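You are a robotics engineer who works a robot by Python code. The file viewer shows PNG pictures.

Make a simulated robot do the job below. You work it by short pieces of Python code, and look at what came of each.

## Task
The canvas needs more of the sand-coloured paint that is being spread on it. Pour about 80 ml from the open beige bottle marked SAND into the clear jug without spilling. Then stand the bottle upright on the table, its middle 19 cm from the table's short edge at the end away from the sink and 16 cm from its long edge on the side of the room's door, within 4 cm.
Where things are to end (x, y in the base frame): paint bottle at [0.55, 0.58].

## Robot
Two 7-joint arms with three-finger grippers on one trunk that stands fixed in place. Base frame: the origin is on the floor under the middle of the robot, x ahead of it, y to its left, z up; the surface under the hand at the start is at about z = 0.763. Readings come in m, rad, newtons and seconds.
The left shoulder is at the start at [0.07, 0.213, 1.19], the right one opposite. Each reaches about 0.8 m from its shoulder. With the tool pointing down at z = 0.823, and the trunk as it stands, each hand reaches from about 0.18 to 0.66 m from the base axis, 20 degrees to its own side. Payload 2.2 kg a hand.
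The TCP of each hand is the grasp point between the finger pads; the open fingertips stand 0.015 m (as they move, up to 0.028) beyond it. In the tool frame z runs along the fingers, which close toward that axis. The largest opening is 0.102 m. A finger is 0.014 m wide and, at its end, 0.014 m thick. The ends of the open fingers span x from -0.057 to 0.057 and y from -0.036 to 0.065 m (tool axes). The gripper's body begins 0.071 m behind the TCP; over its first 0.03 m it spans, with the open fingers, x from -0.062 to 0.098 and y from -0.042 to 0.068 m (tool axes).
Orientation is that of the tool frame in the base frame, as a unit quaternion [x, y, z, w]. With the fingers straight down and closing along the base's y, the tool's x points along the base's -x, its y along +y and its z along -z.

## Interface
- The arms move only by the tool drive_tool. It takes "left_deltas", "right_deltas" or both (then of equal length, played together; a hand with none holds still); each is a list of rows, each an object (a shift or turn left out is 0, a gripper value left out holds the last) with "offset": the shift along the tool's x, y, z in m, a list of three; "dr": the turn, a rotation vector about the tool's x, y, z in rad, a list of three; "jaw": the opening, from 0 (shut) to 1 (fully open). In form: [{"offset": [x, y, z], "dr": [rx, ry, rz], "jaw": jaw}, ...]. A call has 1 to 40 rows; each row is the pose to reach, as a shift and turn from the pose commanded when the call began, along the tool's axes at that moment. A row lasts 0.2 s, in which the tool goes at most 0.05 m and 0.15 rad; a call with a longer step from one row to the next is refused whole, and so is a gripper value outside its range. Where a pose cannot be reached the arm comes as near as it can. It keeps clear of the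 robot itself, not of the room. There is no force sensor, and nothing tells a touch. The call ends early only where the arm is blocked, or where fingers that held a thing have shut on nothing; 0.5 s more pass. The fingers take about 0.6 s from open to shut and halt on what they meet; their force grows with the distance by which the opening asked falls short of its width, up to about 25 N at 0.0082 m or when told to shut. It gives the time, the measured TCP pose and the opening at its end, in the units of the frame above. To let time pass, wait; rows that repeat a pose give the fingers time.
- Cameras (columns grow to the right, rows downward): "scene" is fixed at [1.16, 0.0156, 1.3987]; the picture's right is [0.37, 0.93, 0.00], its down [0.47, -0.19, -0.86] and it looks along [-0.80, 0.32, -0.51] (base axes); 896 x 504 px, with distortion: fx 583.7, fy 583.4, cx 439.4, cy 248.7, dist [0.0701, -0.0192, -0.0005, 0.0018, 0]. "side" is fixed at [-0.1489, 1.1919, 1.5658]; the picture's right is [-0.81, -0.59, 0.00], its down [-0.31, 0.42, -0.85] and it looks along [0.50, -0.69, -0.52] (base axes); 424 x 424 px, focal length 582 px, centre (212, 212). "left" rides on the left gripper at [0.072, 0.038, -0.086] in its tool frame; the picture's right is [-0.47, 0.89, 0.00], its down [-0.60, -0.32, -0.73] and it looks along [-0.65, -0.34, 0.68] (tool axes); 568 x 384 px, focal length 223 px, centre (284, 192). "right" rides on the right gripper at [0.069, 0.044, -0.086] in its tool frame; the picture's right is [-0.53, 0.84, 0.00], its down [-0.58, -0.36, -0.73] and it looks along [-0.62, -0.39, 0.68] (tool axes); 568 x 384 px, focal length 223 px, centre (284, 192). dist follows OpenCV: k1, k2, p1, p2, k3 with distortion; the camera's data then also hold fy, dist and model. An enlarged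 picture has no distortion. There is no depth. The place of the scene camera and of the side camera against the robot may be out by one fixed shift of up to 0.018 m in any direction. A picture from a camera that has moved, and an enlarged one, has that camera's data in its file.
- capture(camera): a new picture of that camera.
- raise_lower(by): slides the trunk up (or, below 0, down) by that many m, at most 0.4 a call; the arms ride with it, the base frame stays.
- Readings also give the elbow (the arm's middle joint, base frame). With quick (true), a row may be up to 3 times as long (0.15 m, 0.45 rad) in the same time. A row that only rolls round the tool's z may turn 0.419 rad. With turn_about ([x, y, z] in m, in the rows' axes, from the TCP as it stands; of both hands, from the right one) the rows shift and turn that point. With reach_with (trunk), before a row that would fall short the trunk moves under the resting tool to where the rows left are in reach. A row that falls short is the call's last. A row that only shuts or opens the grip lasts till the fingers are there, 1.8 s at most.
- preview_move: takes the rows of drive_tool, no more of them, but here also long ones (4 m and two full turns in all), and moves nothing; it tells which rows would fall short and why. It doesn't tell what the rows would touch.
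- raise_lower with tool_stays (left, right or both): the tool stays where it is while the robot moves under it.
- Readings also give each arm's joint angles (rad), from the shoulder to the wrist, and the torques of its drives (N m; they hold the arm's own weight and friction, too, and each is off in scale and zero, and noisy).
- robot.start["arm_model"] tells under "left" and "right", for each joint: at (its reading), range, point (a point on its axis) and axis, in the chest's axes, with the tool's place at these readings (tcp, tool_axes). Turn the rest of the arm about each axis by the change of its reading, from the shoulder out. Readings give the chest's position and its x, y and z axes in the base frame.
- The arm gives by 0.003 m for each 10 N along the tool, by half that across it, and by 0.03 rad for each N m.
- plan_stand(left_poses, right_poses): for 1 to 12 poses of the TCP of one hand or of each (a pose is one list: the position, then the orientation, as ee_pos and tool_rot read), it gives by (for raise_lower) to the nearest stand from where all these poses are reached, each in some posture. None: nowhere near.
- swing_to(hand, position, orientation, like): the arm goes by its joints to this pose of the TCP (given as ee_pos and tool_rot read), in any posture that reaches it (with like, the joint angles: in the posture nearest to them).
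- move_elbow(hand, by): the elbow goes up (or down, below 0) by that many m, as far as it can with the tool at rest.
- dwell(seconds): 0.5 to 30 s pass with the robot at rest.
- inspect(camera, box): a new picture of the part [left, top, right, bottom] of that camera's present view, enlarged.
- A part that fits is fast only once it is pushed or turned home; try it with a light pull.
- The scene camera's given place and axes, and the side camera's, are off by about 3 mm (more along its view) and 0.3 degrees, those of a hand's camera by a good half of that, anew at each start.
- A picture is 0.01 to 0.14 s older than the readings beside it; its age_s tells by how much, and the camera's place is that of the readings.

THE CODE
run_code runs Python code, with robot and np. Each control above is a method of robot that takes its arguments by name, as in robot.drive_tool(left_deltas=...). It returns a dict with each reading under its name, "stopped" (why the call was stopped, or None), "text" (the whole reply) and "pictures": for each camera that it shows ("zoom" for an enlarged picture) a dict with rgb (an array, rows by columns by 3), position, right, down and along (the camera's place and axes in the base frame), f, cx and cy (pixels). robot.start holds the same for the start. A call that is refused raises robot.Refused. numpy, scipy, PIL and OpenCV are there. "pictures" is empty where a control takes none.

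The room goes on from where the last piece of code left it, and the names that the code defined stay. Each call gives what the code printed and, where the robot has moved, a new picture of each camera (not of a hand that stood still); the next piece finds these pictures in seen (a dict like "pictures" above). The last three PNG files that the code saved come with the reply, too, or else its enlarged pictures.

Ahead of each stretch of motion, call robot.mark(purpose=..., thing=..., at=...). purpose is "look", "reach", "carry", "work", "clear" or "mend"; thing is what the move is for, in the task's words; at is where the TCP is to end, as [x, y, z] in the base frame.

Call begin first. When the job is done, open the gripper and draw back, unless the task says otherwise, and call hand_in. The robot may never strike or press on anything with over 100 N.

Request:
begin()

```text
The code runs in /workdir/runs/start0.
t: 0.0
left_ee_pos: [0.3343, 0.3527, 1.2056]
left_tool_rot: [-0.001, 1.0, 0.0, 0.0]
left_width: 0.1001
left_joint angles: [0.077, 2.133, 0.353, 1.932, 2.255, -1.721, 0.499]
left_joint torques: [4.58, 8.62, 5.39, -2.4, -0.03, -0.04, -0.13]
left_elbow: [0.085, 0.4641, 1.3618]
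right_ee_pos: [0.4117, 0.039, 1.2016]
right_tool_rot: [-0.001, 1.0, 0.0, 0.0]
right_width: 0.0995
right_joint angles: [2.061, 0.113, -1.443, 1.403, -1.107, 1.815, -1.761]
right_joint torques: [13.52, 3.37, 6.65, -1.95, -0.02, -0.16, -0.03]
right_elbow: [0.3332, -0.2191, 1.3409]
trunk travel left (down, up): [-0.728, 0.212]
chest position: [-0.0001, 0.0012, 1.1906]
chest axes: [[1.0, 0.0, 0.0], [0.0, 1.0, 0.0], [0.0, 0.0, 1.0]]
at 0 s; pictures: scene, right, left, side
```

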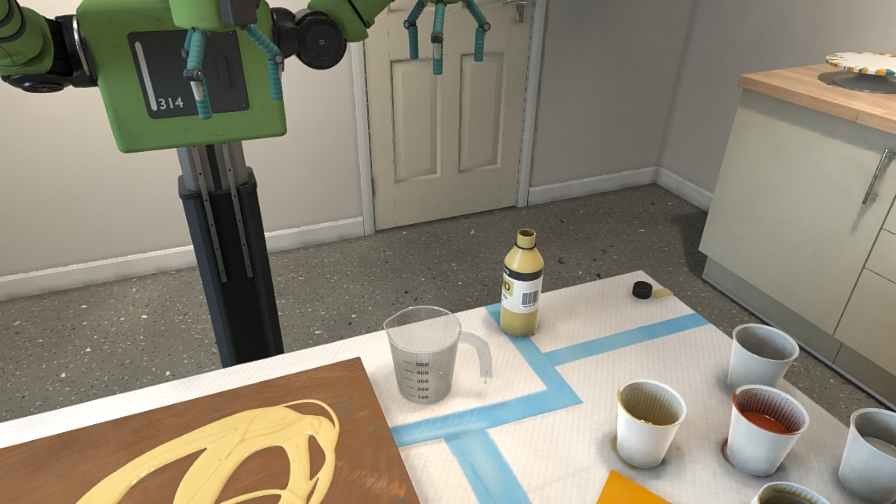

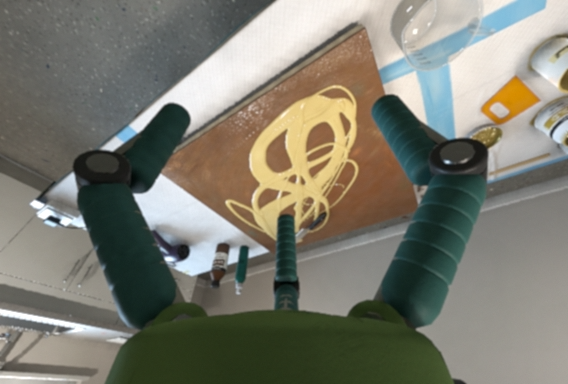

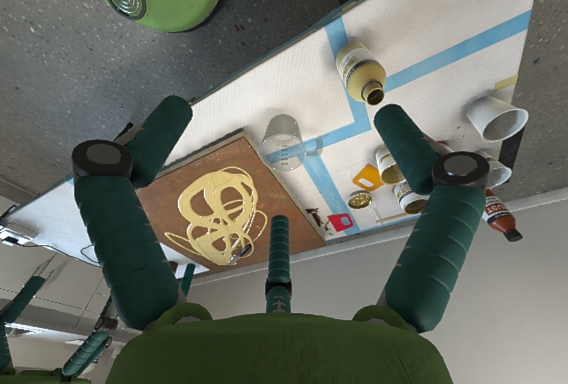

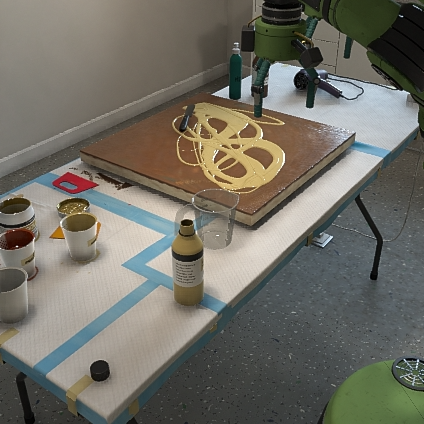

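```python
import json
print({k:v for k,v in robot.start.items() if k not in('pictures',)})
for k,p in robot.start['pictures'].items():
    print(k,{a:b for a,b in p.items() if a!='rgb'}, p['rgb'].shape)
a=robot.inspect(camera='scene',box=[360,215,580,415])
b=robot.inspect(camera='side',box=[140,175,280,315])
c=robot.inspect(camera='scene',box=[375,295,505,415])
for r in (a,b,c):
    print({x:y for x,y in r['pictures']['zoom'].items() if x!='rgb'}, r['pictures']['zoom']['rgb'].shape)
```

```text
{'stopped': None, 'text': 't: 0.0\nleft_ee_pos: [0.3343, 0.3527, 1.2056]\nleft_tool_rot: [-0.001, 1.0, 0.0, 0.0]\nleft_width: 0.1001\nleft_joint angles: [0.077, 2.133, 0.353, 1.932, 2.255, -1.721, 0.499]\nleft_joint torques: [4.58, 8.62, 5.39, -2.4, -0.03, -0.04, -0.13]\nleft_elbow: [0.085, 0.4641, 1.3618]\nright_ee_pos: [0.4117, 0.039, 1.2016]\nright_tool_rot: [-0.001, 1.0, 0.0, 0.0]\nright_width: 0.0995\nright_joint angles: [2.061, 0.113, -1.443, 1.403, -1.107, 1.815, -1.761]\nright_joint torques: [13.52, 3.37, 6.65, -1.95, -0.02, -0.16, -0.03]\nright_elbow: [0.3332, -0.2191, 1.3409]\ntrunk travel left (down, up): [-0.728, 0.212]\nchest position: [-0.0001, 0.0012, 1.1906]\nchest axes: [[1.0, 0.0, 0.0], [0.0, 1.0, 0.0], [0.0, 0.0, 1.0]]', 't': 0.0, 'left_ee_pos': [0.3343, 0.3527, 1.2056], 'left_tool_rot': [-0.001, 1.0, 0.0, 0.0], 'left_width': 0.1001, 'left_joint angles': [0.077, 2.133, 0.353, 1.932, 2.255, -1.721, 0.499], 'left_joint torques': [4.58, 8.62, 5.39, -2.4, -0.03, -0.04, -0.13], 'left_elbow': [0.085, 0.4641, 1.3618], 'right_ee_pos': [0.4117, 0.039, 1.2016], 'right_tool_rot': [-0.001, 1.0, 0.0, 0.0], 'right_width': 0.0995, 'right_joint angles': [2.061, 0.113, -1.443, 1.403, -1.107, 1.815, -1.761], 'right_joint torques': [13.52, 3.37, 6.65, -1.95, -0.02, -0.16, -0.03],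 'right_elbow': [0.3332, -0.2191, 1.3409], 'trunk travel left (down, up)': [-0.728, 0.212], 'chest position': [-0.0001, 0.0012, 1.1906], 'chest axes': [[1.0, 0.0, 0.0], [0.0, 1.0, 0.0], [0.0, 0.0, 1.0]], 'arm_model': {'left': {'at': [0.07627, 2.13314, 0.35186, 1.9326, 2.25549, -1.72142, 0.49847], 'range': [[-1.15192, 2.96706], [-0.40143, 2.56563], [-2.56563, 2.56563], [0.03491, 2.51327], [-2.86234, 2.86234], [-2.00713, 2.00713], [-3.00197, 3.00197]], 'point': [[0.07, 0.1462, 0.0], [0.07, 0.2133, 0.0], [0.0663, 0.2898, 0.0481], [0.084, 0.4631, 0.1708], [0.1696, 0.442, 0.2022], [0.3342, 0.3528, 0.2307], [0.3342, 0.3528, 0.1757]], 'axis': [[0.0, -1.0, 0.0], [0.9971, 0.0, 0.0761], [0.0406, -0.846, -0.5317], [0.4041, 0.5006, -0.7656], [-0.869, 0.4713, -0.1506], [-0.4767, -0.8791, -0.0003], [-0.0007, 0.0001, 1.0]], 'slides': [False, False, False, False, False, False, False], 'tcp': [0.3343, 0.3528, 0.0172], 'tool_axes': [[-1.0, -0.0016, -0.0007], [-0.0016, 1.0, -0.0001], [0.0007, -0.0001, -1.0]]}, 'right': {'at': [2.06106, 0.11345, -1.44269, 1.40324, -1.10741, 1.81514, -1.76156], 'range': [[-1.15192, 2.96706], [-0.40143, 2.56563], [-2.56563, 2.56563], [0.03491, 2.51327], [-2.86234, 2.86234], [-2.00713, 2.00713], [-3.00197, 3.00197]], 'point': [[0.07, -0.1462, 0.0], [0.07, -0.2133, 0.0], [0.1493, -0.2235, 0.0423], [0.3355, -0.2191, 0.1458], [0.3766, -0.1422, 0.1798], [0.4116, 0.0382, 0.2255], [0.4115, 0.0381, 0.1705]], 'axis': [[0.0, -1.0, 0.0], [0.4708, 0.0, -0.8822], [0.8766, -0.1133, 0.4678], [-0.4797, -0.127, 0.8682], [0.1847, 0.9527, 0.2414], [-0.9817, 0.1902, 0.0003], [-0.0003, -0.0005, -1.0]], 'slides': [False, False, False, False, False, False, False], 'tcp': [0.4115, 0.0381, 0.012], 'tool_axes': [[-1.0, 0.0006, 0.0003], [0.0006, 1.0, -0.0005], [-0.0003, -0.0005, -1.0]]}}}
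scene {'position': array([1.16  , 0.0156, 1.3987]), 'right': array([0.3698, 0.9291, 0.    ]), 'down': array([ 0.4748, -0.189 , -0.8595]), 'along': array([-0.7986,  0.3179, -0.5111]), 'f': 583.7, 'cx': 439.4, 'cy': 248.7, 'fy': 583.4, 'dist': array([ 0.0701, -0.0192, -0.0005,  0.0018,  0.    ]), 'model': 'radial', 'age_s': 0.032} (504, 896, 3)
right {'position': array([0.3412, 0.081 , 1.2874]), 'right': array([ 0.536 ,  0.8442, -0.0009]), 'down': array([ 0.5763, -0.3652,  0.731 ]), 'along': array([ 0.6169, -0.3924, -0.6823]), 'f': 222.7, 'cx': 284.0, 'cy': 192.0, 'age_s': 0.026} (384, 568, 3)
left {'position': array([0.2612, 0.3916, 1.2933]), 'right': array([4.623e-01, 8.867e-01, 3.000e-04]), 'down': array([ 0.6039, -0.315 ,  0.7322]), 'along': array([ 0.6494, -0.3383, -0.6811]), 'f': 222.7, 'cx': 284.0, 'cy': 192.0, 'age_s': 0.021} (384, 568, 3)
side {'position': array([-0.1489,  1.1919,  1.5658]), 'right': array([-0.8095, -0.5872,  0.    ]), 'down': array([-0.3079,  0.4245, -0.8515]), 'along': array([ 0.5   , -0.6892, -0.5244]), 'f': 582.5, 'cx': 212.0, 'cy': 212.0, 'age_s': 0.018} (424, 424, 3)
{'position': array([1.16  , 0.0156, 1.3987]), 'right': array([0.3698, 0.9291, 0.    ]), 'down': array([ 0.4748, -0.189 , -0.8595]), 'along': array([-0.7986,  0.3179, -0.5111]), 'f': 1481.7, 'cx': 371.1, 'cy': 85.5, 'age_s': 0.032} (506, 896, 3)
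{'position': array([-0.1489,  1.1919,  1.5658]), 'right': array([-0.8095, -0.5872,  0.    ]), 'down': array([-0.3079,  0.4245, -0.8515]), 'along': array([ 0.5   , -0.6892, -0.5244]), 'f': 1764.0, 'cx': 218.1, 'cy': 112.1, 'age_s': 0.018} (424, 424, 3)
{'position': array([1.16  , 0.0156, 1.3987]), 'right': array([0.3698, 0.9291, 0.    ]), 'down': array([ 0.4748, -0.189 , -0.8595]), 'along': array([-0.7986,  0.3179, -0.5111]), 'f': 2473.8, 'cx': 445.5, 'cy': -196.0, 'age_s': 0.032} (506, 896, 3)
at 0 s; pictures: 002_zoom.png, 003_zoom.png, 004_zoom.png
```

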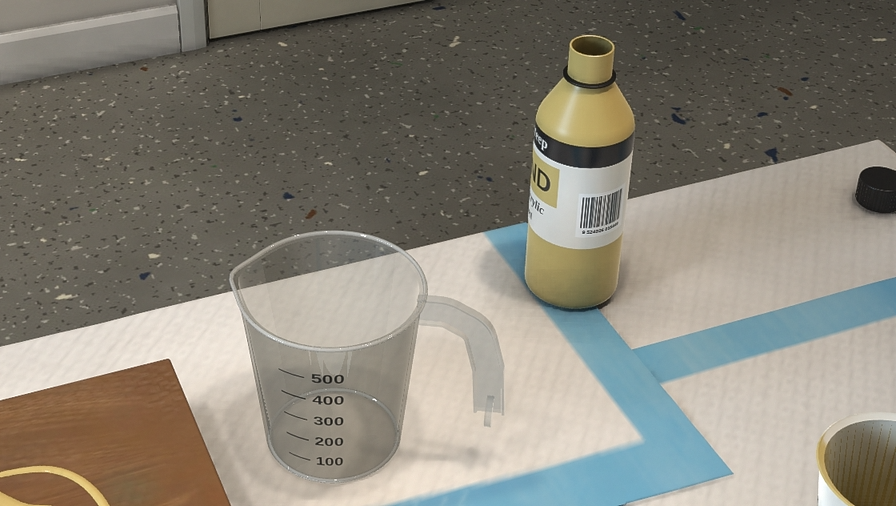

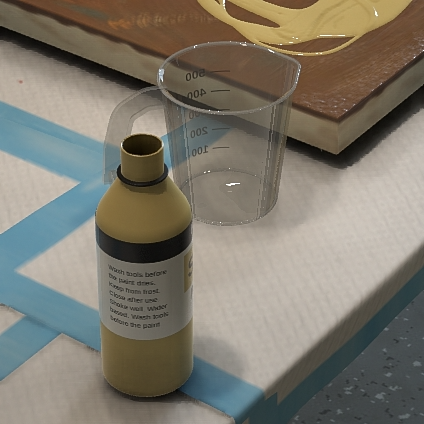

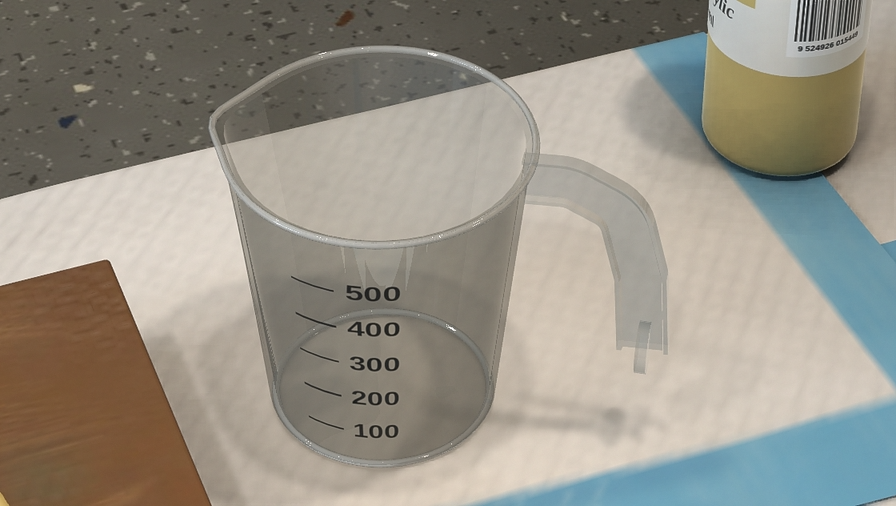

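```python
Z1,Z2,Z3=[r['pictures']['zoom'] for r in (a,b,c)]
Z4=robot.inspect(camera='left',box=[315,30,405,115])['pictures']['zoom']
Z5=robot.inspect(camera='left',box=[245,100,335,185])['pictures']['zoom']
Z6=robot.inspect(camera='scene',box=[470,220,580,345])['pictures']['zoom']
for z in (Z4,Z5,Z6): print({x:y for x,y in z.items() if x!='rgb'}, z['rgb'].shape)
```

```text
{'position': array([0.2612, 0.3916, 1.2933]), 'right': array([4.623e-01, 8.867e-01, 3.000e-04]), 'down': array([ 0.6039, -0.315 ,  0.7322]), 'along': array([ 0.6494, -0.3383, -0.6811]), 'f': 1006.0, 'cx': -59.3, 'cy': 731.9, 'age_s': 0.021} (384, 568, 3)
{'position': array([0.2612, 0.3916, 1.2933]), 'right': array([4.623e-01, 8.867e-01, 3.000e-04]), 'down': array([ 0.6039, -0.315 ,  0.7322]), 'along': array([ 0.6494, -0.3383, -0.6811]), 'f': 1006.0, 'cx': 256.9, 'cy': 415.6, 'age_s': 0.021} (384, 568, 3)
{'position': array([1.16  , 0.0156, 1.3987]), 'right': array([0.3698, 0.9291, 0.    ]), 'down': array([ 0.4748, -0.189 , -0.8595]), 'along': array([-0.7986,  0.3179, -0.5111]), 'f': 2364.2, 'cx': 102.9, 'cy': 116.1, 'age_s': 0.032} (506, 896, 3)
at 0 s; pictures: 005_zoom.png, 006_zoom.png, 007_zoom.png
```

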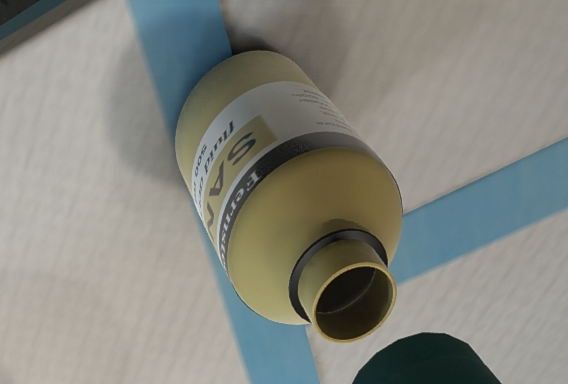

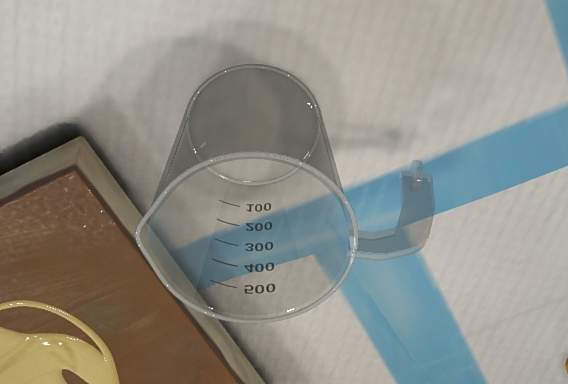

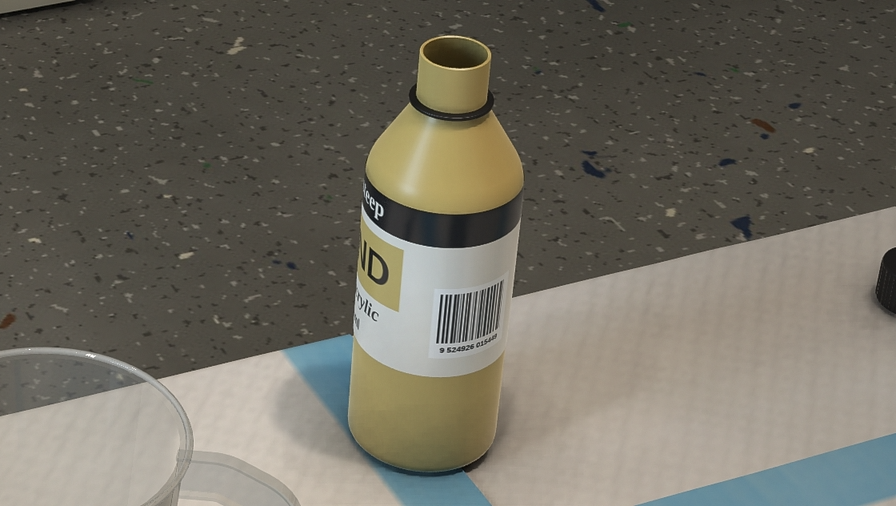

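```python
import cv2
from scipy.spatial.transform import Rotation as Rot
from scipy.optimize import least_squares
from PIL import Image, ImageDraw
def ray(p,u,v):
    if 'dist' in p and p['dist'] is not None:
        K=np.array([[p['f'],0,p['cx']],[0,p.get('fy',p['f']),p['cy']],[0,0,1]])
        x,y=cv2.undistortPoints(np.array([[[u,v]]],float),K,np.array(p['dist']))[0,0]
    else:
        x,y=(u-p['cx'])/p['f'],(v-p['cy'])/p['f']
    d=np.array(p['right'])*x+np.array(p['down'])*y+np.array(p['along'])
    return np.array(p['position'],float),d/np.linalg.norm(d)
def proj(p,X):
    X=np.atleast_2d(X)-np.array(p['position'])
    z=X@np.array(p['along']);x=X@np.array(p['right'])/z;y=X@np.array(p['down'])/z
    if 'dist' in p and p['dist'] is not None:
        k1,k2,p1,p2,k3=p['dist'];r2=x*x+y*y
        k=1+k1*r2+k2*r2**2+k3*r2**3
        x,y=x*k+2*p1*x*y+p2*(r2+2*x*x), y*k+p1*(r2+2*y*y)+2*p2*x*y
    return np.c_[p['f']*x+p['cx'],p.get('fy',p['f'])*y+p['cy']]
def tri(obs):
    A=np.zeros((3,3));b=np.zeros(3);rs=[]
    for p,u,v in obs:
        o,d=ray(p,u,v);M=np.eye(3)-np.outer(d,d);A+=M;b+=M@o;rs.append((o,M))
    X=np.linalg.solve(A,b)
    return X,[np.round(M@(X-o),4) for o,M in rs]
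def onz(p,u,v,z):
    o,d=ray(p,u,v);return o+d*(z-o[2])/d[2]
np.set_printoptions(precision=4,suppress=True)
print('mouth',tri([(Z6,455.5,52.5),(Z2,142,145.5),(Z4,354.5,302)]))
print('mouth',tri([(Z6,455.5,52.5),(Z2,142,145.5)]))
print('jug base',tri([(Z3,384,388),(Z2,231,198),(Z5,254,124)]))
print('jug base',tri([(Z3,384,388),(Z2,231,198)]))
print('jug rim',tri([(Z3,380,146),(Z2,228,76),(Z5,250,237)]))
print('canvas corner',tri([(Z3,107,261),(Z2,336,122),(Z5,77,167)]))
for p,u,v in [(Z3,384,388),(Z2,231,198),(Z5,254,124)]: print(onz(p,u,v,0.765))
S=robot.start['pictures']
print('tape corner',tri([(S['scene'],583,402),(S['side'],122,265),(S['left'],370.5,128)]))
for p,u,v in [(S['scene'],583,402),(S['side'],122,265),(S['left'],370.5,128)]: print(onz(p,u,v,0.763))
```

```text
mouth (array([0.4592, 0.4441, 0.9483]), [array([-0.0004,  0.001 ,  0.0016]), array([0.0031, 0.0021, 0.0005]), array([-0.0027, -0.0031, -0.0021])])
mouth (array([0.4577, 0.4424, 0.9466]), [array([-0.001 , -0.0012,  0.0005]), array([ 0.001 ,  0.0012, -0.0005])])
jug base (array([0.5374, 0.2394, 0.7618]), [array([-0.001 ,  0.0003,  0.0011]), array([0.0055, 0.0037, 0.0002]), array([-0.0045, -0.004 , -0.0013])])
jug base (array([0.5345, 0.2374, 0.7599]), [array([-0.002 , -0.0024,  0.0011]), array([ 0.002 ,  0.0024, -0.0011])])
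jug rim (array([0.5381, 0.2391, 0.8735]), [array([-0.0011,  0.0002,  0.0013]), array([ 0.003 ,  0.003 , -0.0012]), array([-0.002 , -0.0032, -0.0002])])
canvas corner (array([0.4909, 0.1539, 0.8092]), [array([ 0.0005,  0.0012, -0.0003]), array([0.0038, 0.0015, 0.0011]), array([-0.0044, -0.0028, -0.0008])])
[0.5425 0.2376 0.765 ]
[0.5291 0.2397 0.765 ]
[0.5409 0.244  0.765 ]
tape corner (array([0.6508, 0.4462, 0.7614]), [array([-0.0011,  0.0006,  0.0012]), array([ 0.0019,  0.0023, -0.0003]), array([-0.0009, -0.0029, -0.001 ])])
[0.6541 0.4437 0.763 ]
[0.6475 0.4452 0.763 ]
[0.6511 0.4491 0.763 ]
at 0 s; pictures: none, as the robot has not moved
```

```python
G1=robot.inspect(camera='scene',box=[385,0,510,90])['pictures']['zoom']
G2=robot.inspect(camera='side',box=[225,0,350,125])['pictures']['zoom']
G3=robot.inspect(camera='scene',box=[160,0,310,130])['pictures']['zoom']
for n,pts in dict(scene=[(641,270),(485,307),(0,421),(642,295),(712,321),(755,388),(641,455),(754,462)],left=[(534,0),(523,45),(323,23),(190,105)],side=[(118,417),(228,309),(99,374),(0,347)]).items():
    for u,v in pts: print(n,(u,v),onz(S[n],u,v,0.763))
print('handle',tri([(Z3,641,350),(Z5,417,177)]),tri([(Z3,530,160),(Z5,354,250)]))
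```

```text
scene (641, 270) [0.3922 0.7528 0.763 ]
scene (485, 307) [0.3907 0.4113 0.763 ]
scene (0, 421) [ 0.3769 -0.3323  0.763 ]
scene (642, 295) [0.4634 0.6991 0.763 ]
scene (712, 321) [0.5709 0.7601 0.763 ]
scene (755, 388) [0.7203 0.6981 0.763 ]
scene (641, 455) [0.7616 0.4608 0.763 ]
scene (754, 462) [0.8213 0.5893 0.763 ]
left (534, 0) [0.523 0.767 0.763]
left (523, 45) [0.6015 0.7657 0.763 ]
left (323, 23) [0.3779 0.4156 0.763 ]
left (190, 105) [0.3809 0.0684 0.763 ]
side (118, 417) [0.3599 0.7583 0.763 ]
side (228, 309) [0.365  0.4271 0.763 ]
side (99, 374) [0.4537 0.7097 0.763 ]
side (0, 347) [0.6556 0.7724 0.763 ]
handle (array([0.5938, 0.3176, 0.8006]), [array([0.0014, 0.0034, 0.0004]), array([-0.0014, -0.0034, -0.0004])]) (array([0.5697, 0.2842, 0.8757]), [array([0.0011, 0.0028, 0.0001]), array([-0.0011, -0.0028, -0.0001])])
at 0 s; pictures: 008_zoom.png, 009_zoom.png, 010_zoom.png
```

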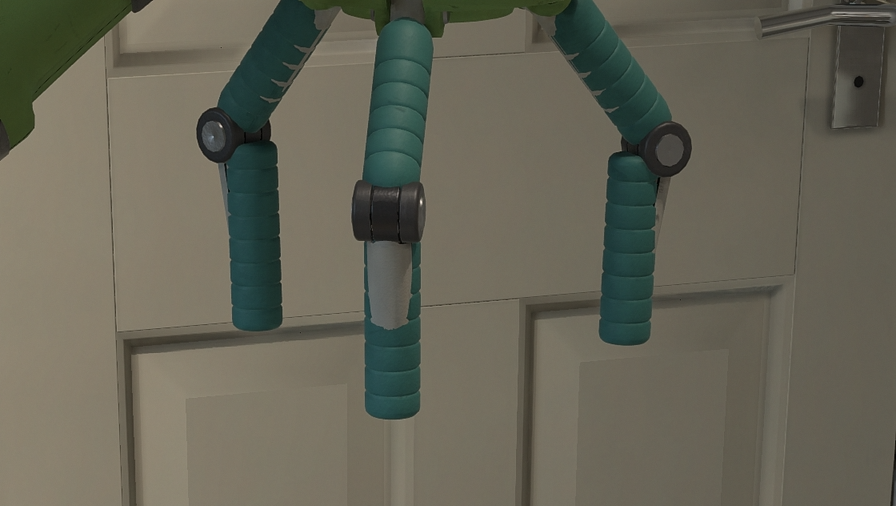

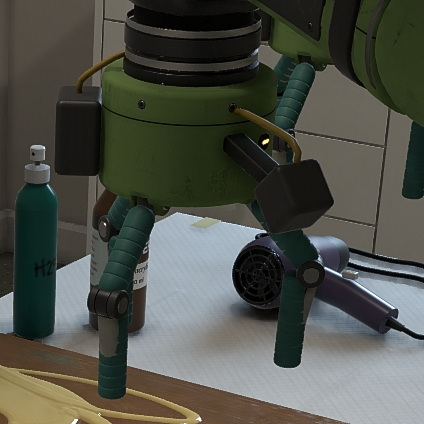

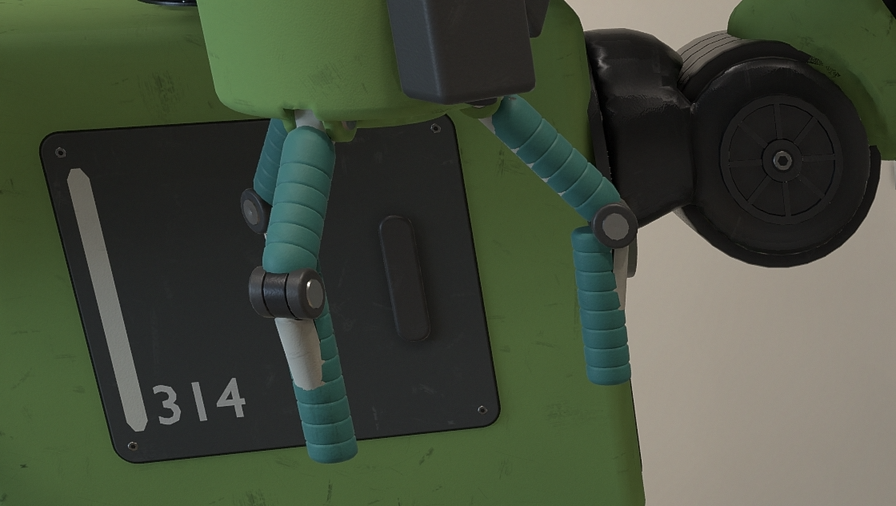

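```python
st=robot.start
def tips(pos,q,w):
    R=Rot.from_quat(q);r=w/2+0.007
    return np.array([np.array(pos)+R.apply([r*np.cos(a),r*np.sin(a),0.015]) for a in np.radians([90,-30,210])])
TL=tips(st['left_ee_pos'],st['left_tool_rot'],st['left_width']);TR=tips(st['right_ee_pos'],st['right_tool_rot'],st['right_width'])
print(TL);print('G1',proj(G1,TL),G1['f']);print('G2',proj(G2,TL),proj(G2,TR),G2['f']);print('G3',proj(G3,TR),G3['f'])
print('left',proj(S['left'],TL))
def circ(c,r,z,n=120):
    t=np.linspace(0,2*np.pi,n);return np.c_[c[0]+r*np.cos(t),c[1]+r*np.sin(t),np.full(n,z)]
def ext(p,c,r,z,sh=np.zeros(3)):
    uv=proj(p,circ(c,r,z,360)-sh);return np.array([uv[:,0].min(),uv[:,0].max(),uv[:,1].min(),uv[:,1].max()])
nan=np.nan
obs=[('m',Z6,0,[419.5,491.5,35.5,70]),('m',Z2,1,[121,163,133.5,158]),('m',Z4,2,[312,397,262,343]),
('jb',Z3,0,[273,495,309,467]),('jb',Z2,1,[nan,277,170,226]),('jb',Z5,2,[187,321,63.5,185]),
('jr',Z3,0,[nan,541,45,249]),('jr',Z2,1,[157,nan,41,113]),('jr',Z5,2,[nan,359,151,323])]
def res(x):
    sh=[x[0:3],x[3:6],np.zeros(3)]
    P=dict(m=(x[6:8],x[9],x[8]),jb=(x[10:12],x[12],x[13]),jr=(x[10:12],x[14],x[15]))
    out=[]
    for k,p,i,e in obs:
        d=(ext(p,*P[k],sh[i])-np.array(e))/p['f']*(0.9,1.2,0.5)[i]/0.0007
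        out+=list(d[~np.isnan(d)])
    out+=list(x[:6]/0.008)+[(x[13]-0.765)/0.002]
    return np.array(out)
f=least_squares(res,np.r_[np.zeros(6),0.46,0.446,0.95,0.014,0.54,0.24,0.04,0.765,0.053,0.875])
print(f.x,np.abs(f.fun).max())
SH=dict(scene=f.x[0:3],side=f.x[3:6])
```

```text
[[0.3342 0.4097 1.1906]
 [0.285  0.3241 1.1906]
 [0.3838 0.3243 1.1906]]
G1 [[631.1432 328.7306]
 [265.1463 316.5475]
 [401.3295 402.4728]] 3351.7
G2 [[ 93.8061 393.0723]
 [265.1751 362.752 ]
 [101.6563 322.8042]] [[259.8744 214.9967]
 [391.3278 195.7522]
 [255.6698 169.968 ]] 1975.7
G3 [[606.16   374.4809]
 [315.5807 361.9425]
 [332.6254 451.919 ]] 2299.4
left [[383.7372 118.2286]
 [183.3174 110.5389]
 [280.0354 217.8824]]
[ 0.0041  0.0037  0.003   0.0112  0.0005 -0.0022  0.4631  0.4472  0.9493
  0.014   0.5424  0.2429  0.0399  0.7648  0.0544  0.8767] 1.400080397380106
at 0 s; pictures: none, as the robot has not moved
```

```python
B0=np.array([0.4631,0.4472]);J0=np.array([0.5424,0.2429]);ZT=0.763
prof=[(0.004,0.0312),(0.06,0.0312),(0.12,0.0312),(0.133,0.0312),(0.163,0.0155),(0.1863,0.014)]
def overlay(p,curves,name,sh=np.zeros(3),s=1):
    im=Image.fromarray(p['rgb']).resize((p['rgb'].shape[1]*s,p['rgb'].shape[0]*s),Image.LANCZOS);d=ImageDraw.Draw(im)
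    for c in curves:
        for u,v in proj(p,c-sh)*s: d.point((u,v),fill=(255,0,0))
    im.save(name)
overlay(Z6,[circ(B0,r,ZT+h,300) for h,r in prof],'o1.png',SH['scene'],2)
overlay(Z2,[circ(B0,r,ZT+h,300) for h,r in prof],'o2.png',SH['side'],2)
overlay(Z4,[circ(B0,r,ZT+h,300) for h,r in prof],'o3.png',np.zeros(3),2)
AM=st['arm_model']['left']
def fk(q,chest=np.array([0,0.0,1.1895])):
    R=np.eye(3);t=np.zeros(3);pts=[]
    for i in range(7):
        p=np.array(AM['point'][i]);a=np.array(AM['axis'][i]);a=a/np.linalg.norm(a)
        pts.append(R@p+t+chest)
        Ri=Rot.from_rotvec(a*(q[i]-AM['at'][i])).as_matrix()
        t=t+R@(p-Ri@p);R=R@Ri
    return R@np.array(AM['tcp'])+t+chest,Rot.from_matrix(R@np.array(AM['tool_axes']).T),np.array(pts)
RG=np.array(AM['range'])
def ik(p,R,q0):
    def r(q):
        P,Q,_=fk(q);return np.r_[(P-p)*100,(Q*R.inv()).as_rotvec()*30,(q-q0)*0.3]
    s=least_squares(r,np.clip(q0,RG[:,0]+1e-3,RG[:,1]-1e-3),bounds=(RG[:,0],RG[:,1]));return s.x,np.linalg.norm(s.fun[:6])
print(fk(st['left_joint angles'])[0])
```

```text
[0.3346 0.3528 1.2072]
at 0 s; pictures: o1.png, o2.png, o3.png
```

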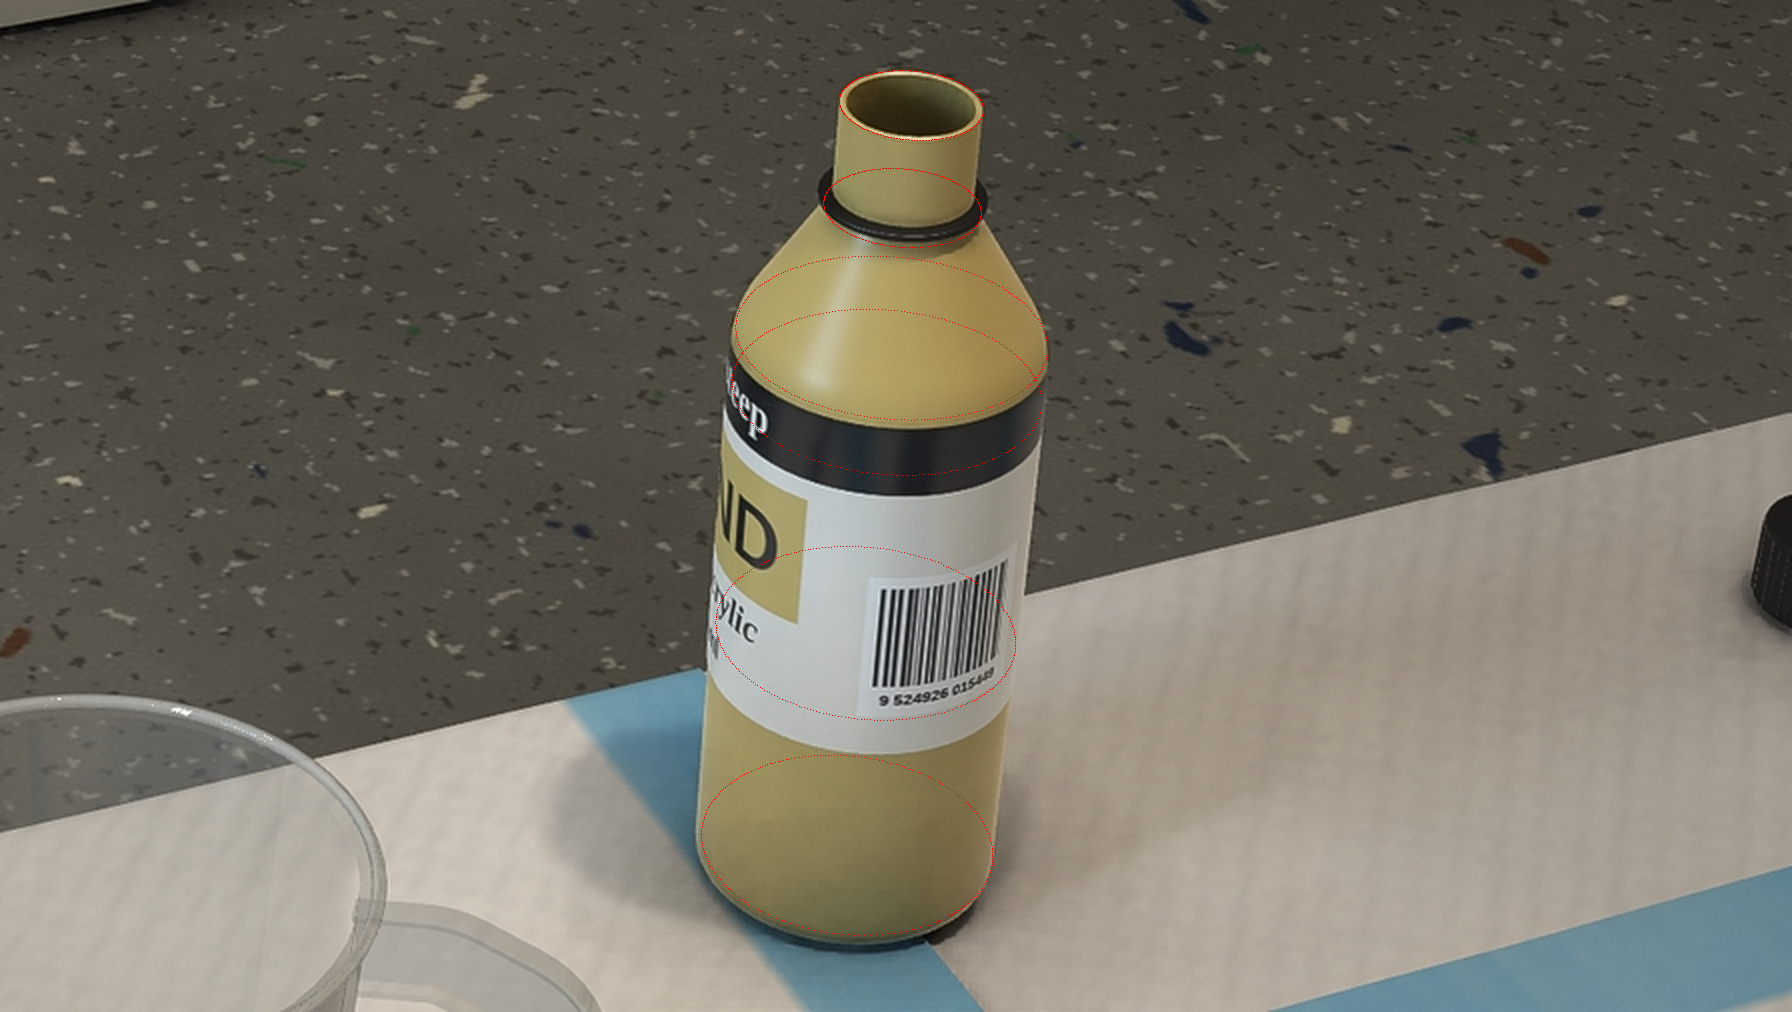

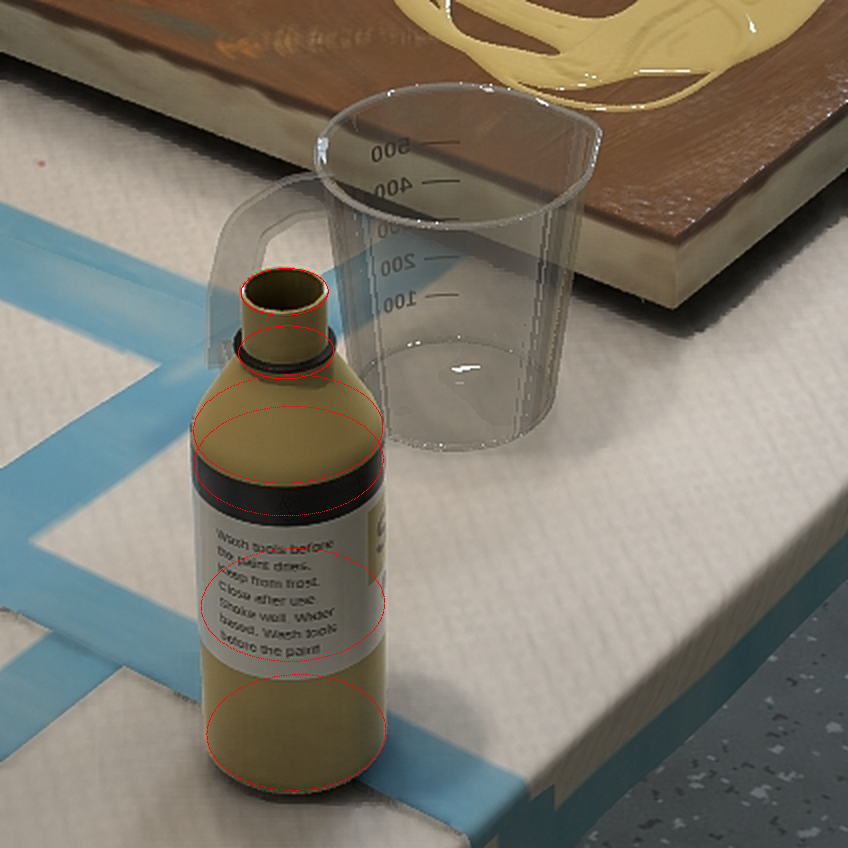

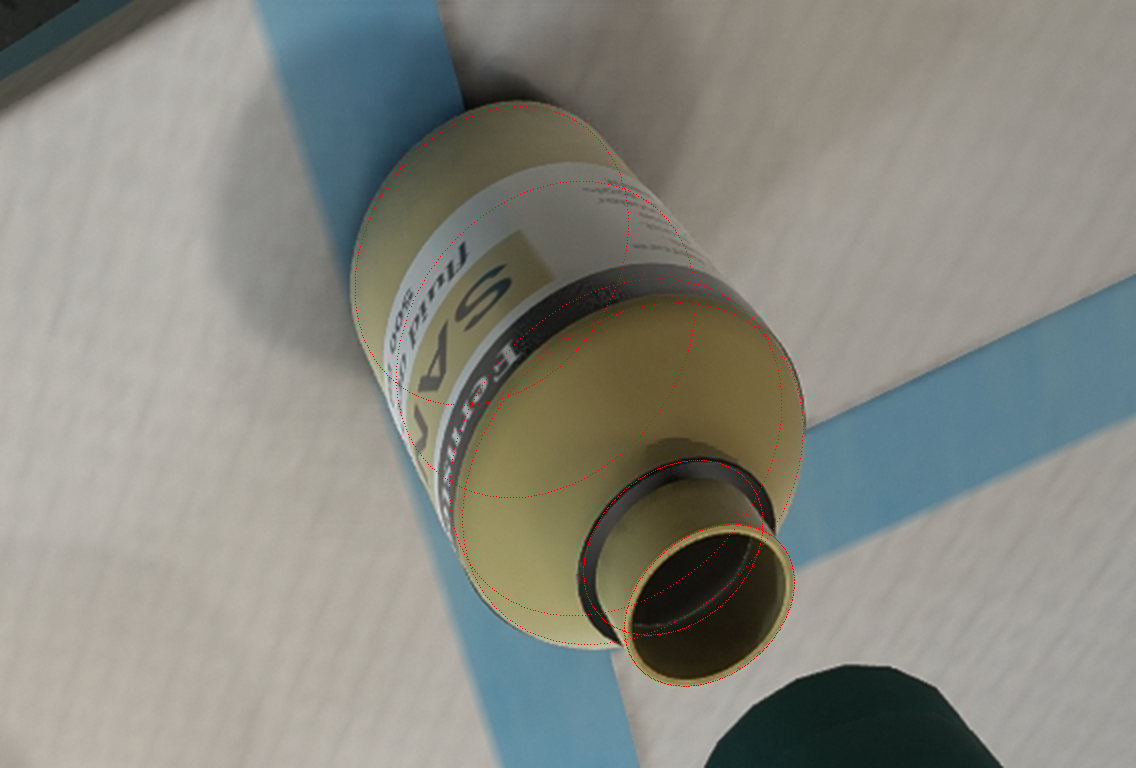

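```python
B0=np.array([0.4628,0.4467]);RB=0.032;HG=0.076
UP_T=np.array([np.cos(np.radians(120)),np.sin(np.radians(120)),0]);D_T=np.cross([0,0,1],UP_T)
def Rg(psi,pitch=0):
    psi=np.radians(psi);pitch=np.radians(pitch)
    z=np.array([np.cos(psi)*np.cos(pitch),np.sin(psi)*np.cos(pitch),-np.sin(pitch)]);d=np.array([np.sin(psi),-np.cos(psi),0]);u=np.cross(d,z)
    return Rot.from_matrix(np.c_[u,d,z]@np.c_[UP_T,D_T,[0,0,1]].T)
def hz(psi): psi=np.radians(psi);return np.array([np.cos(psi),np.sin(psi),0]),np.array([np.sin(psi),-np.cos(psi),0])
CP=np.array(st['left_ee_pos']);CR=Rot.from_quat(st['left_tool_rot'])
def rows(poses,jaw=None):
    out=[]
    for i,(p,R) in enumerate(poses):
        r=dict(offset=[float(x) for x in CR.inv().apply(p-CP)],dr=[float(x) for x in (CR.inv()*R).as_rotvec()])
        if jaw is not None: r['jaw']=float(jaw[i] if hasattr(jaw,'__len__') else jaw)
        out.append(r)
    return out
def slerp(A,B,s): return A*Rot.from_rotvec((A.inv()*B).as_rotvec()*s)
def ss(t): t=np.clip(t,0,1);return t*t*(3-2*t)
def bez(P,s):
    P=[np.array(p,float) for p in P]
    while len(P)>1: P=[a+(b-a)*s for a,b in zip(P[:-1],P[1:])]
    return P[0]
def reach(psi,pitch,n=20):
    f_,d=hz(psi);R=Rg(psi,pitch)
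    g=np.r_[B0,ZT+HG]-0.0138*d+0.004*f_
    pre=g-0.068*R.apply([0,0,1])+[0,0,0.004]
    P=[CP,CP+[0.03,0.03,-0.13],pre-0.035*f_+[0,0,0.03],pre]
    return g,R,[(bez(P,ss(t)),slerp(CR,R,ss(t/0.95))) for t in np.arange(1,n+1)/n]
for psi,pitch in [(0,0),(15,0),(15,10),(15,20),(30,10),(5,15)]:
    g,R,path=reach(psi,pitch);q=np.array(st['left_joint angles']);E=[]
    for p,Q in path: q,e=ik(p,Q,q);E.append(e)
    q,e=ik(g,R,q)
    print(psi,pitch,'grasp',q,round(max(E),3),'elbow',fk(q)[2][3])
    f_,d=hz(psi)
    for th in (0,30,60,90,110):
        T=Rot.from_rotvec(f_*np.radians(th));lip0=np.r_[B0,ZT+0.1863]+0.014*d
        lip=np.r_[J0,0.92]-0.01*d if th>=60 else np.r_[J0,1.0]-(0.13-0.002*th)*d
        q,e=ik(lip+T.apply(g-lip0),T*R,q);print('   ',th,q,round(e,3),fk(q)[2][3])
    print(robot.preview_move(left_deltas=rows(path+[(g,R)]))['text'])
```

```text
0 0 grasp [ 0.7738  1.2499 -1.9552  1.4851 -1.3656 -1.1982  1.867 ] 1.895 elbow [0.1464 0.4911 1.0958]
    0 [ 0.9507  1.2019 -1.8714  1.6265 -1.1775 -1.0055  1.6067] 0.004 [0.1744 0.4847 1.1045]
    30 [ 1.0342  1.2576 -1.897   1.7419 -1.1163 -0.9805  0.9991] 0.005 [0.1674 0.4918 1.1208]
    60 [ 1.0163  1.1426 -1.9603  1.7003 -1.0809 -1.0865  0.4492] 0.003 [0.1913 0.4766 1.1015]
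    90 [ 1.1684  1.2725 -1.9774  1.8873 -0.9944 -1.0048 -0.1922] 0.005 [0.1703 0.4938 1.1344]
    110 [ 1.2693  1.3135 -1.9871  2.0116 -0.8843 -0.9866 -0.6688] 0.004 [0.1641 0.4983 1.1481]
left hand would fall short: row 8, 9, 10, 11, 12, 13, 14, 15, 16, 17, 18, 19, 20, 21 (row 8: joint 4 at its end (1 is at the shoulder); short by 0.016 m and 0.07 rad; another posture of the arm reaches the last pose; with reach_with the robot looks for a place from which the rows are in reach)
15 0 grasp [ 0.2808  1.2145 -1.3003  1.6224 -1.1746 -1.1758  1.5211] 3.181 elbow [0.1137 0.4863 1.0656]
    0 [ 0.3964  1.1826 -1.252   1.8356 -0.9925 -1.1631  1.1997] 0.003 [0.1321 0.4821 1.0644]
    30 [ 0.4724  1.2312 -1.2907  1.9389 -0.9176 -1.1857  0.6073] 0.004 [0.1346 0.4885 1.0805]
    60 [ 0.5196  1.105  -1.3781  1.8533 -0.9386 -1.2407  0.0725] 0.003 [0.1545 0.4701 1.0528]
    90 [ 0.6347  1.2251 -1.4009  2.0446 -0.814  -1.2524 -0.5525] 0.004 [0.1503 0.4874 1.0887]
    110 [ 0.7302  1.2429 -1.4122  2.1489 -0.7134 -1.2835 -1.0069] 0.003 [0.1561 0.4897 1.1002]
left hand would fall short: row 8, 9, 10, 11, 12, 13, 14, 15, 16, 17, 18, 19, 20, 21 (row 8: joint 4 at its end (1 is at the shoulder); short by 0.021 m and 0.087 rad; another posture of the arm reaches the last pose; with reach_with the robot looks for a place from which the rows are in reach)
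15 10 grasp [ 0.3319  1.315  -1.3163  1.7592 -0.989  -1.0305  1.4111] 2.274 elbow [0.1105 0.498  1.0943]
    0 [ 0.4677  1.2633 -1.2681  1.9498 -0.7442 -1.0664  1.0671] 0.004 [0.1306 0.4924 1.0886]
    30 [ 0.5652  1.2484 -1.3129  2.0384 -0.6353 -1.2188  0.4355] 0.004 [0.1415 0.4905 1.0905]
    60 [ 0.608   1.0609 -1.4223  1.9113 -0.7146 -1.3854 -0.0659] 0.003 [0.1717 0.4627 1.0508]
    90 [ 0.7214  1.1222 -1.4699  2.0382 -0.6996 -1.4818 -0.6395] 0.003 [0.1756 0.4726 1.0739]
    110 [ 0.8076  1.1184 -1.5052  2.1016 -0.7022 -1.5355 -1.04  ] 0.002 [0.1852 0.472  1.0819]
left hand would fall short: row 8, 9, 10, 11, 12, 13, 14, 15, 16, 17, 18, 19, 20, 21 (row 8: joint 4 at its end (1 is at the shoulder); short by 0.004 m and 0.017 rad; another posture of the arm reaches the last pose; with reach_with the robot looks for a place from which the rows are in reach)
15 20 grasp [ 0.3897  1.3968 -1.3083  1.8576 -0.7572 -0.8755  1.2607] 0.996 elbow [0.1071 0.5055 1.1188]
    0 [ 0.5476  1.3243 -1.2636  2.0257 -0.4537 -0.9756  0.8978] 0.005 [0.1295 0.4991 1.1085]
    30 [ 0.6633  1.2425 -1.316   2.0994 -0.3544 -1.2826  0.28  ] 0.004 [0.1518 0.4898 1.0966]
    60 [ 0.7022  1.     -1.4572  1.9316 -0.5117 -1.5436 -0.1557] 0.003 [0.1932 0.4516 1.0489]
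    90 [ 0.8206  1.0109 -1.5458  1.995  -0.5924 -1.7044 -0.6748] 0.002 [0.2054 0.4536 1.0642]
    110 [ 0.908   0.9907 -1.6178  2.0193 -0.6689 -1.7737 -1.0341] 0.002 [0.2184 0.4498 1.072 ]
left hand would fall short: row 9, 10, 11, 12, 13, 14, 15, 16, 17 (row 9: joint 4 at its end (1 is at the shoulder); short by 0.008 m and 0.035 rad; another posture of the arm reaches the last pose; with reach_with the robot looks for a place from which the rows are in reach)
30 10 grasp [-0.0384  1.1208 -0.7714  1.8199 -0.8132 -1.1448  1.0567] 2.506 elbow [0.0849 0.4761 1.0396]
    0 [ 0.0436  1.0372 -0.7826  2.0736 -0.7231 -1.3427  0.7554] 0.003 [0.0978 0.4627 1.0198]
    30 [ 0.185   1.0169 -0.8719  2.1254 -0.6671 -1.5171  0.1594] 0.004 [0.1208 0.4582 1.0186]
    60 [ 0.3109  0.8495 -1.0386  1.9345 -0.7785 -1.6111 -0.3169] 0.003 [0.1505 0.4234 0.9867]
    90 [ 0.4337  0.9154 -1.1141  2.0561 -0.7668 -1.7381 -0.8952] 0.003 [0.1673 0.4367 1.0095]
    110 [ 0.5434  0.9113 -1.1769  2.0996 -0.7739 -1.7943 -1.2984] 0.002 [0.1858 0.4354 1.0191]
left hand would fall short: row 9, 10, 11, 12, 13, 14, 15, 16, 17, 18, 19, 20, 21 (row 9: joint 4 at its end (1 is at the shoulder); short by 0.033 m and 0.122 rad; another posture of the arm reaches the last pose; with reach_with the robot looks for a place from which the rows are in reach)
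5 15 grasp [ 0.7151  1.4018 -1.7341  1.734  -1.1157 -0.8582  1.5904] 0.813 elbow [0.1181 0.5058 1.127 ]
    0 [ 0.9012  1.3266 -1.6771  1.8604 -0.7456 -0.7952  1.1963] 0.006 [0.147  0.499  1.1246]
    30 [ 0.9978  1.3023 -1.7288  1.9751 -0.5653 -1.0118  0.5193] 0.006 [0.1578 0.4965 1.1275]
    60 [ 0.9707  1.0953 -1.824   1.8786 -0.628  -1.3018  0.0714] 0.003 [0.2003 0.4687 1.0916]
    90 [ 1.0851  1.1309 -1.8801  1.9791 -0.6546 -1.4262 -0.4731] 0.003 [0.2014 0.4745 1.1102]
    110 [ 1.161   1.1215 -1.9217  2.0349 -0.6917 -1.4965 -0.8432] 0.002 [0.2085 0.4732 1.1185]
left hand would fall short: row 9, 10, 11, 12, 13, 14, 15 (row 9: joint 4 at its end (1 is at the shoulder); short by 0.016 m and 0.07 rad; another posture of the arm reaches the last pose; with reach_with the robot looks for a place from which the rows are in reach)
at 0 s; pictures: scene, side
```

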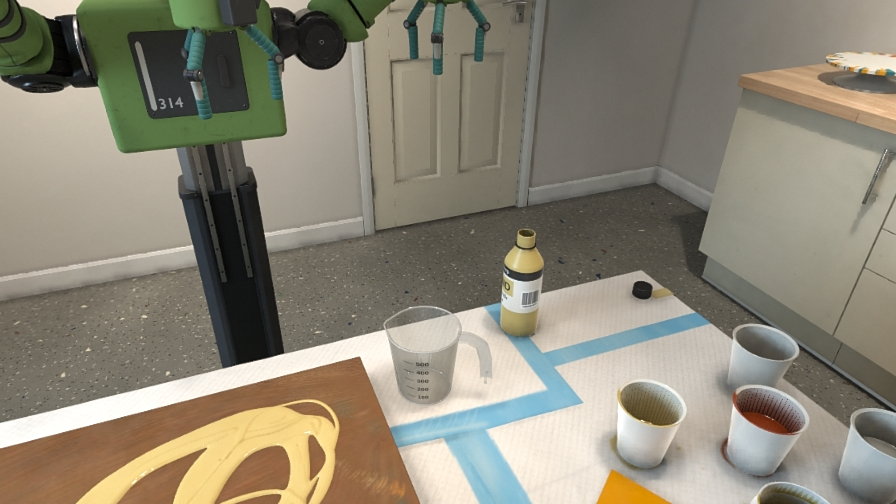

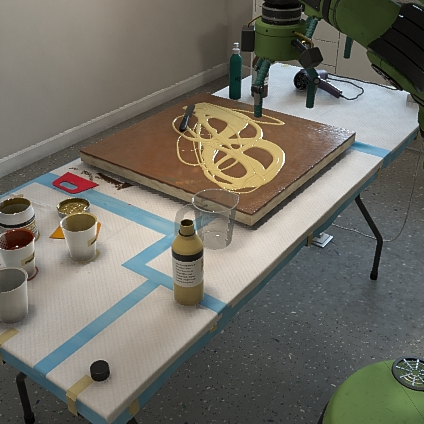

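```python
def hand_pts(rc=0.058):
    P=[]
    for a in np.radians([90,-30,210]):
        for r,z in [(rc,0.012),(rc,-0.005),(rc,-0.02),(rc+0.006,-0.036),(0.045,-0.055)]: P.append([r*np.cos(a),r*np.sin(a),z])
    return np.array(P)
def clear_b(p,R,B=None):
    B=B0 if B is None else B
    X=p+R.apply(hand_pts());dr=np.linalg.norm(X[:,:2]-B,axis=1)-RB;dz=np.maximum(X[:,2]-0.95,0)
    return round(np.hypot(np.maximum(dr,0),dz).min()-0.007,4),round(X[:,2].min()-0.008-ZT,4)
PSI,PITCH=10,10
def reach(psi,pitch,n=20):
    f_,d=hz(psi);R=Rg(psi,pitch)
    g=np.r_[B0,ZT+HG]-0.0142*d+0.004*f_
    pre=g-0.068*R.apply([0,0,1])
    P=[CP,CP+[0.11,0.12,-0.09],pre-0.03*f_+[0,0.02,0.06],pre]
    return g,R,[(bez(P,ss(t)),slerp(CR,R,ss(t))) for t in np.arange(1,n+1)/n]
g,RG0,path=reach(PSI,PITCH);q=np.array(st['left_joint angles']);pp,RR=CP,CR
for p,Q in path:
    q,e=ik(p,Q,q);print(p,q.round(2),round(e,2),clear_b(p,Q),round(np.linalg.norm(p-pp),3),round((RR.inv()*Q).magnitude(),3));pp,RR=p,Q
print(clear_b(g,RG0))
print(robot.preview_move(left_deltas=rows(path+[(g,RG0)]))['text'])
```

```text
[0.3367 0.3553 1.2036] [ 0.07  2.13  0.35  1.94  2.24 -1.71  0.49] 0.0 (np.float64(0.2541), np.float64(0.42)) 0.004 0.012
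[0.3431 0.3625 1.1978] [ 0.07  2.11  0.34  1.94  2.19 -1.7   0.47] 0.0 (np.float64(0.2463), np.float64(0.4125)) 0.011 0.033
[0.3524 0.3732 1.188 ] [ 0.08  2.08  0.32  1.96  2.12 -1.67  0.44] 0.0 (np.float64(0.2344), np.float64(0.4)) 0.017 0.053
[0.3629 0.3861 1.1741] [ 0.09  2.03  0.28  1.99  2.02 -1.63  0.42] 0.0 (np.float64(0.2192), np.float64(0.3827)) 0.022 0.07
[0.3734 0.4    1.156 ] [ 0.13  1.97  0.23  2.03  1.89 -1.59  0.39] 0.0 (np.float64(0.2003), np.float64(0.3605)) 0.025 0.084
[0.3825 0.4137 1.1338] [ 0.21  1.87  0.13  2.1   1.73 -1.56  0.37] 0.0 (np.float64(0.1768), np.float64(0.334)) 0.028 0.096
[0.3896 0.4263 1.108 ] [ 0.4   1.86 -0.15  2.17  1.59 -1.43  0.34] 0.01 (np.float64(0.1484), np.float64(0.3036)) 0.03 0.106
[0.3942 0.4371 1.0792] [ 0.51  1.93 -0.41  2.25  1.45 -1.2   0.35] 0.01 (np.float64(0.1163), np.float64(0.2704)) 0.031 0.113
[0.3963 0.4456 1.0485] [ 0.54  1.98 -0.63  2.33  1.22 -1.01  0.43] 0.0 (np.float64(0.0878), np.float64(0.2355)) 0.032 0.118
[0.3965 0.4518 1.017 ] [ 0.57  1.98 -0.84  2.38  0.89 -0.87  0.57] 0.0 (np.float64(0.0618), np.float64(0.2004)) 0.032 0.12
[0.3953 0.4557 0.9859] [ 0.61  1.94 -1.07  2.4   0.49 -0.8   0.75] 0.01 (np.float64(0.033), np.float64(0.1664)) 0.031 0.12
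[0.3935 0.4576 0.9567] [ 0.64  1.89 -1.28  2.39  0.08 -0.79  0.95] 0.01 (np.float64(0.013), np.float64(0.1349)) 0.029 0.118
[0.3919 0.458  0.9302] [ 0.63  1.82 -1.43  2.34 -0.29 -0.83  1.15] 0.01 (np.float64(0.0153), np.float64(0.1069)) 0.027 0.113
[0.391  0.4572 0.9073] [ 0.59  1.74 -1.53  2.26 -0.57 -0.9   1.29] 0.0 (np.float64(0.0194), np.float64(0.0833)) 0.023 0.106
[0.3911 0.4557 0.8885] [ 0.55  1.67 -1.59  2.18 -0.78 -0.98  1.39] 0.0 (np.float64(0.0228), np.float64(0.0643)) 0.019 0.096
[0.3922 0.454  0.8739] [ 0.52  1.59 -1.63  2.1  -0.92 -1.05  1.45] 0.0 (np.float64(0.0254), np.float64(0.0499)) 0.015 0.084
[0.394  0.4523 0.8633] [ 0.5   1.54 -1.65  2.02 -1.02 -1.11  1.49] 0.0 (np.float64(0.0269), np.float64(0.0397)) 0.011 0.07
[0.3961 0.451  0.8562] [ 0.48  1.49 -1.66  1.96 -1.09 -1.14  1.52] 0.0 (np.float64(0.0242), np.float64(0.0331)) 0.008 0.053
[0.3977 0.4501 0.8521] [ 0.47  1.47 -1.66  1.93 -1.12 -1.17  1.53] 0.0 (np.float64(0.0223), np.float64(0.0294)) 0.004 0.033
[0.3983 0.4498 0.8508] [ 0.47  1.46 -1.67  1.91 -1.14 -1.18  1.54] 0.0 (np.float64(0.0215), np.float64(0.0283)) 0.002 0.012
(np.float64(0.0048), np.float64(0.0164))
every row is in reach
at 0 s; pictures: scene, side
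```

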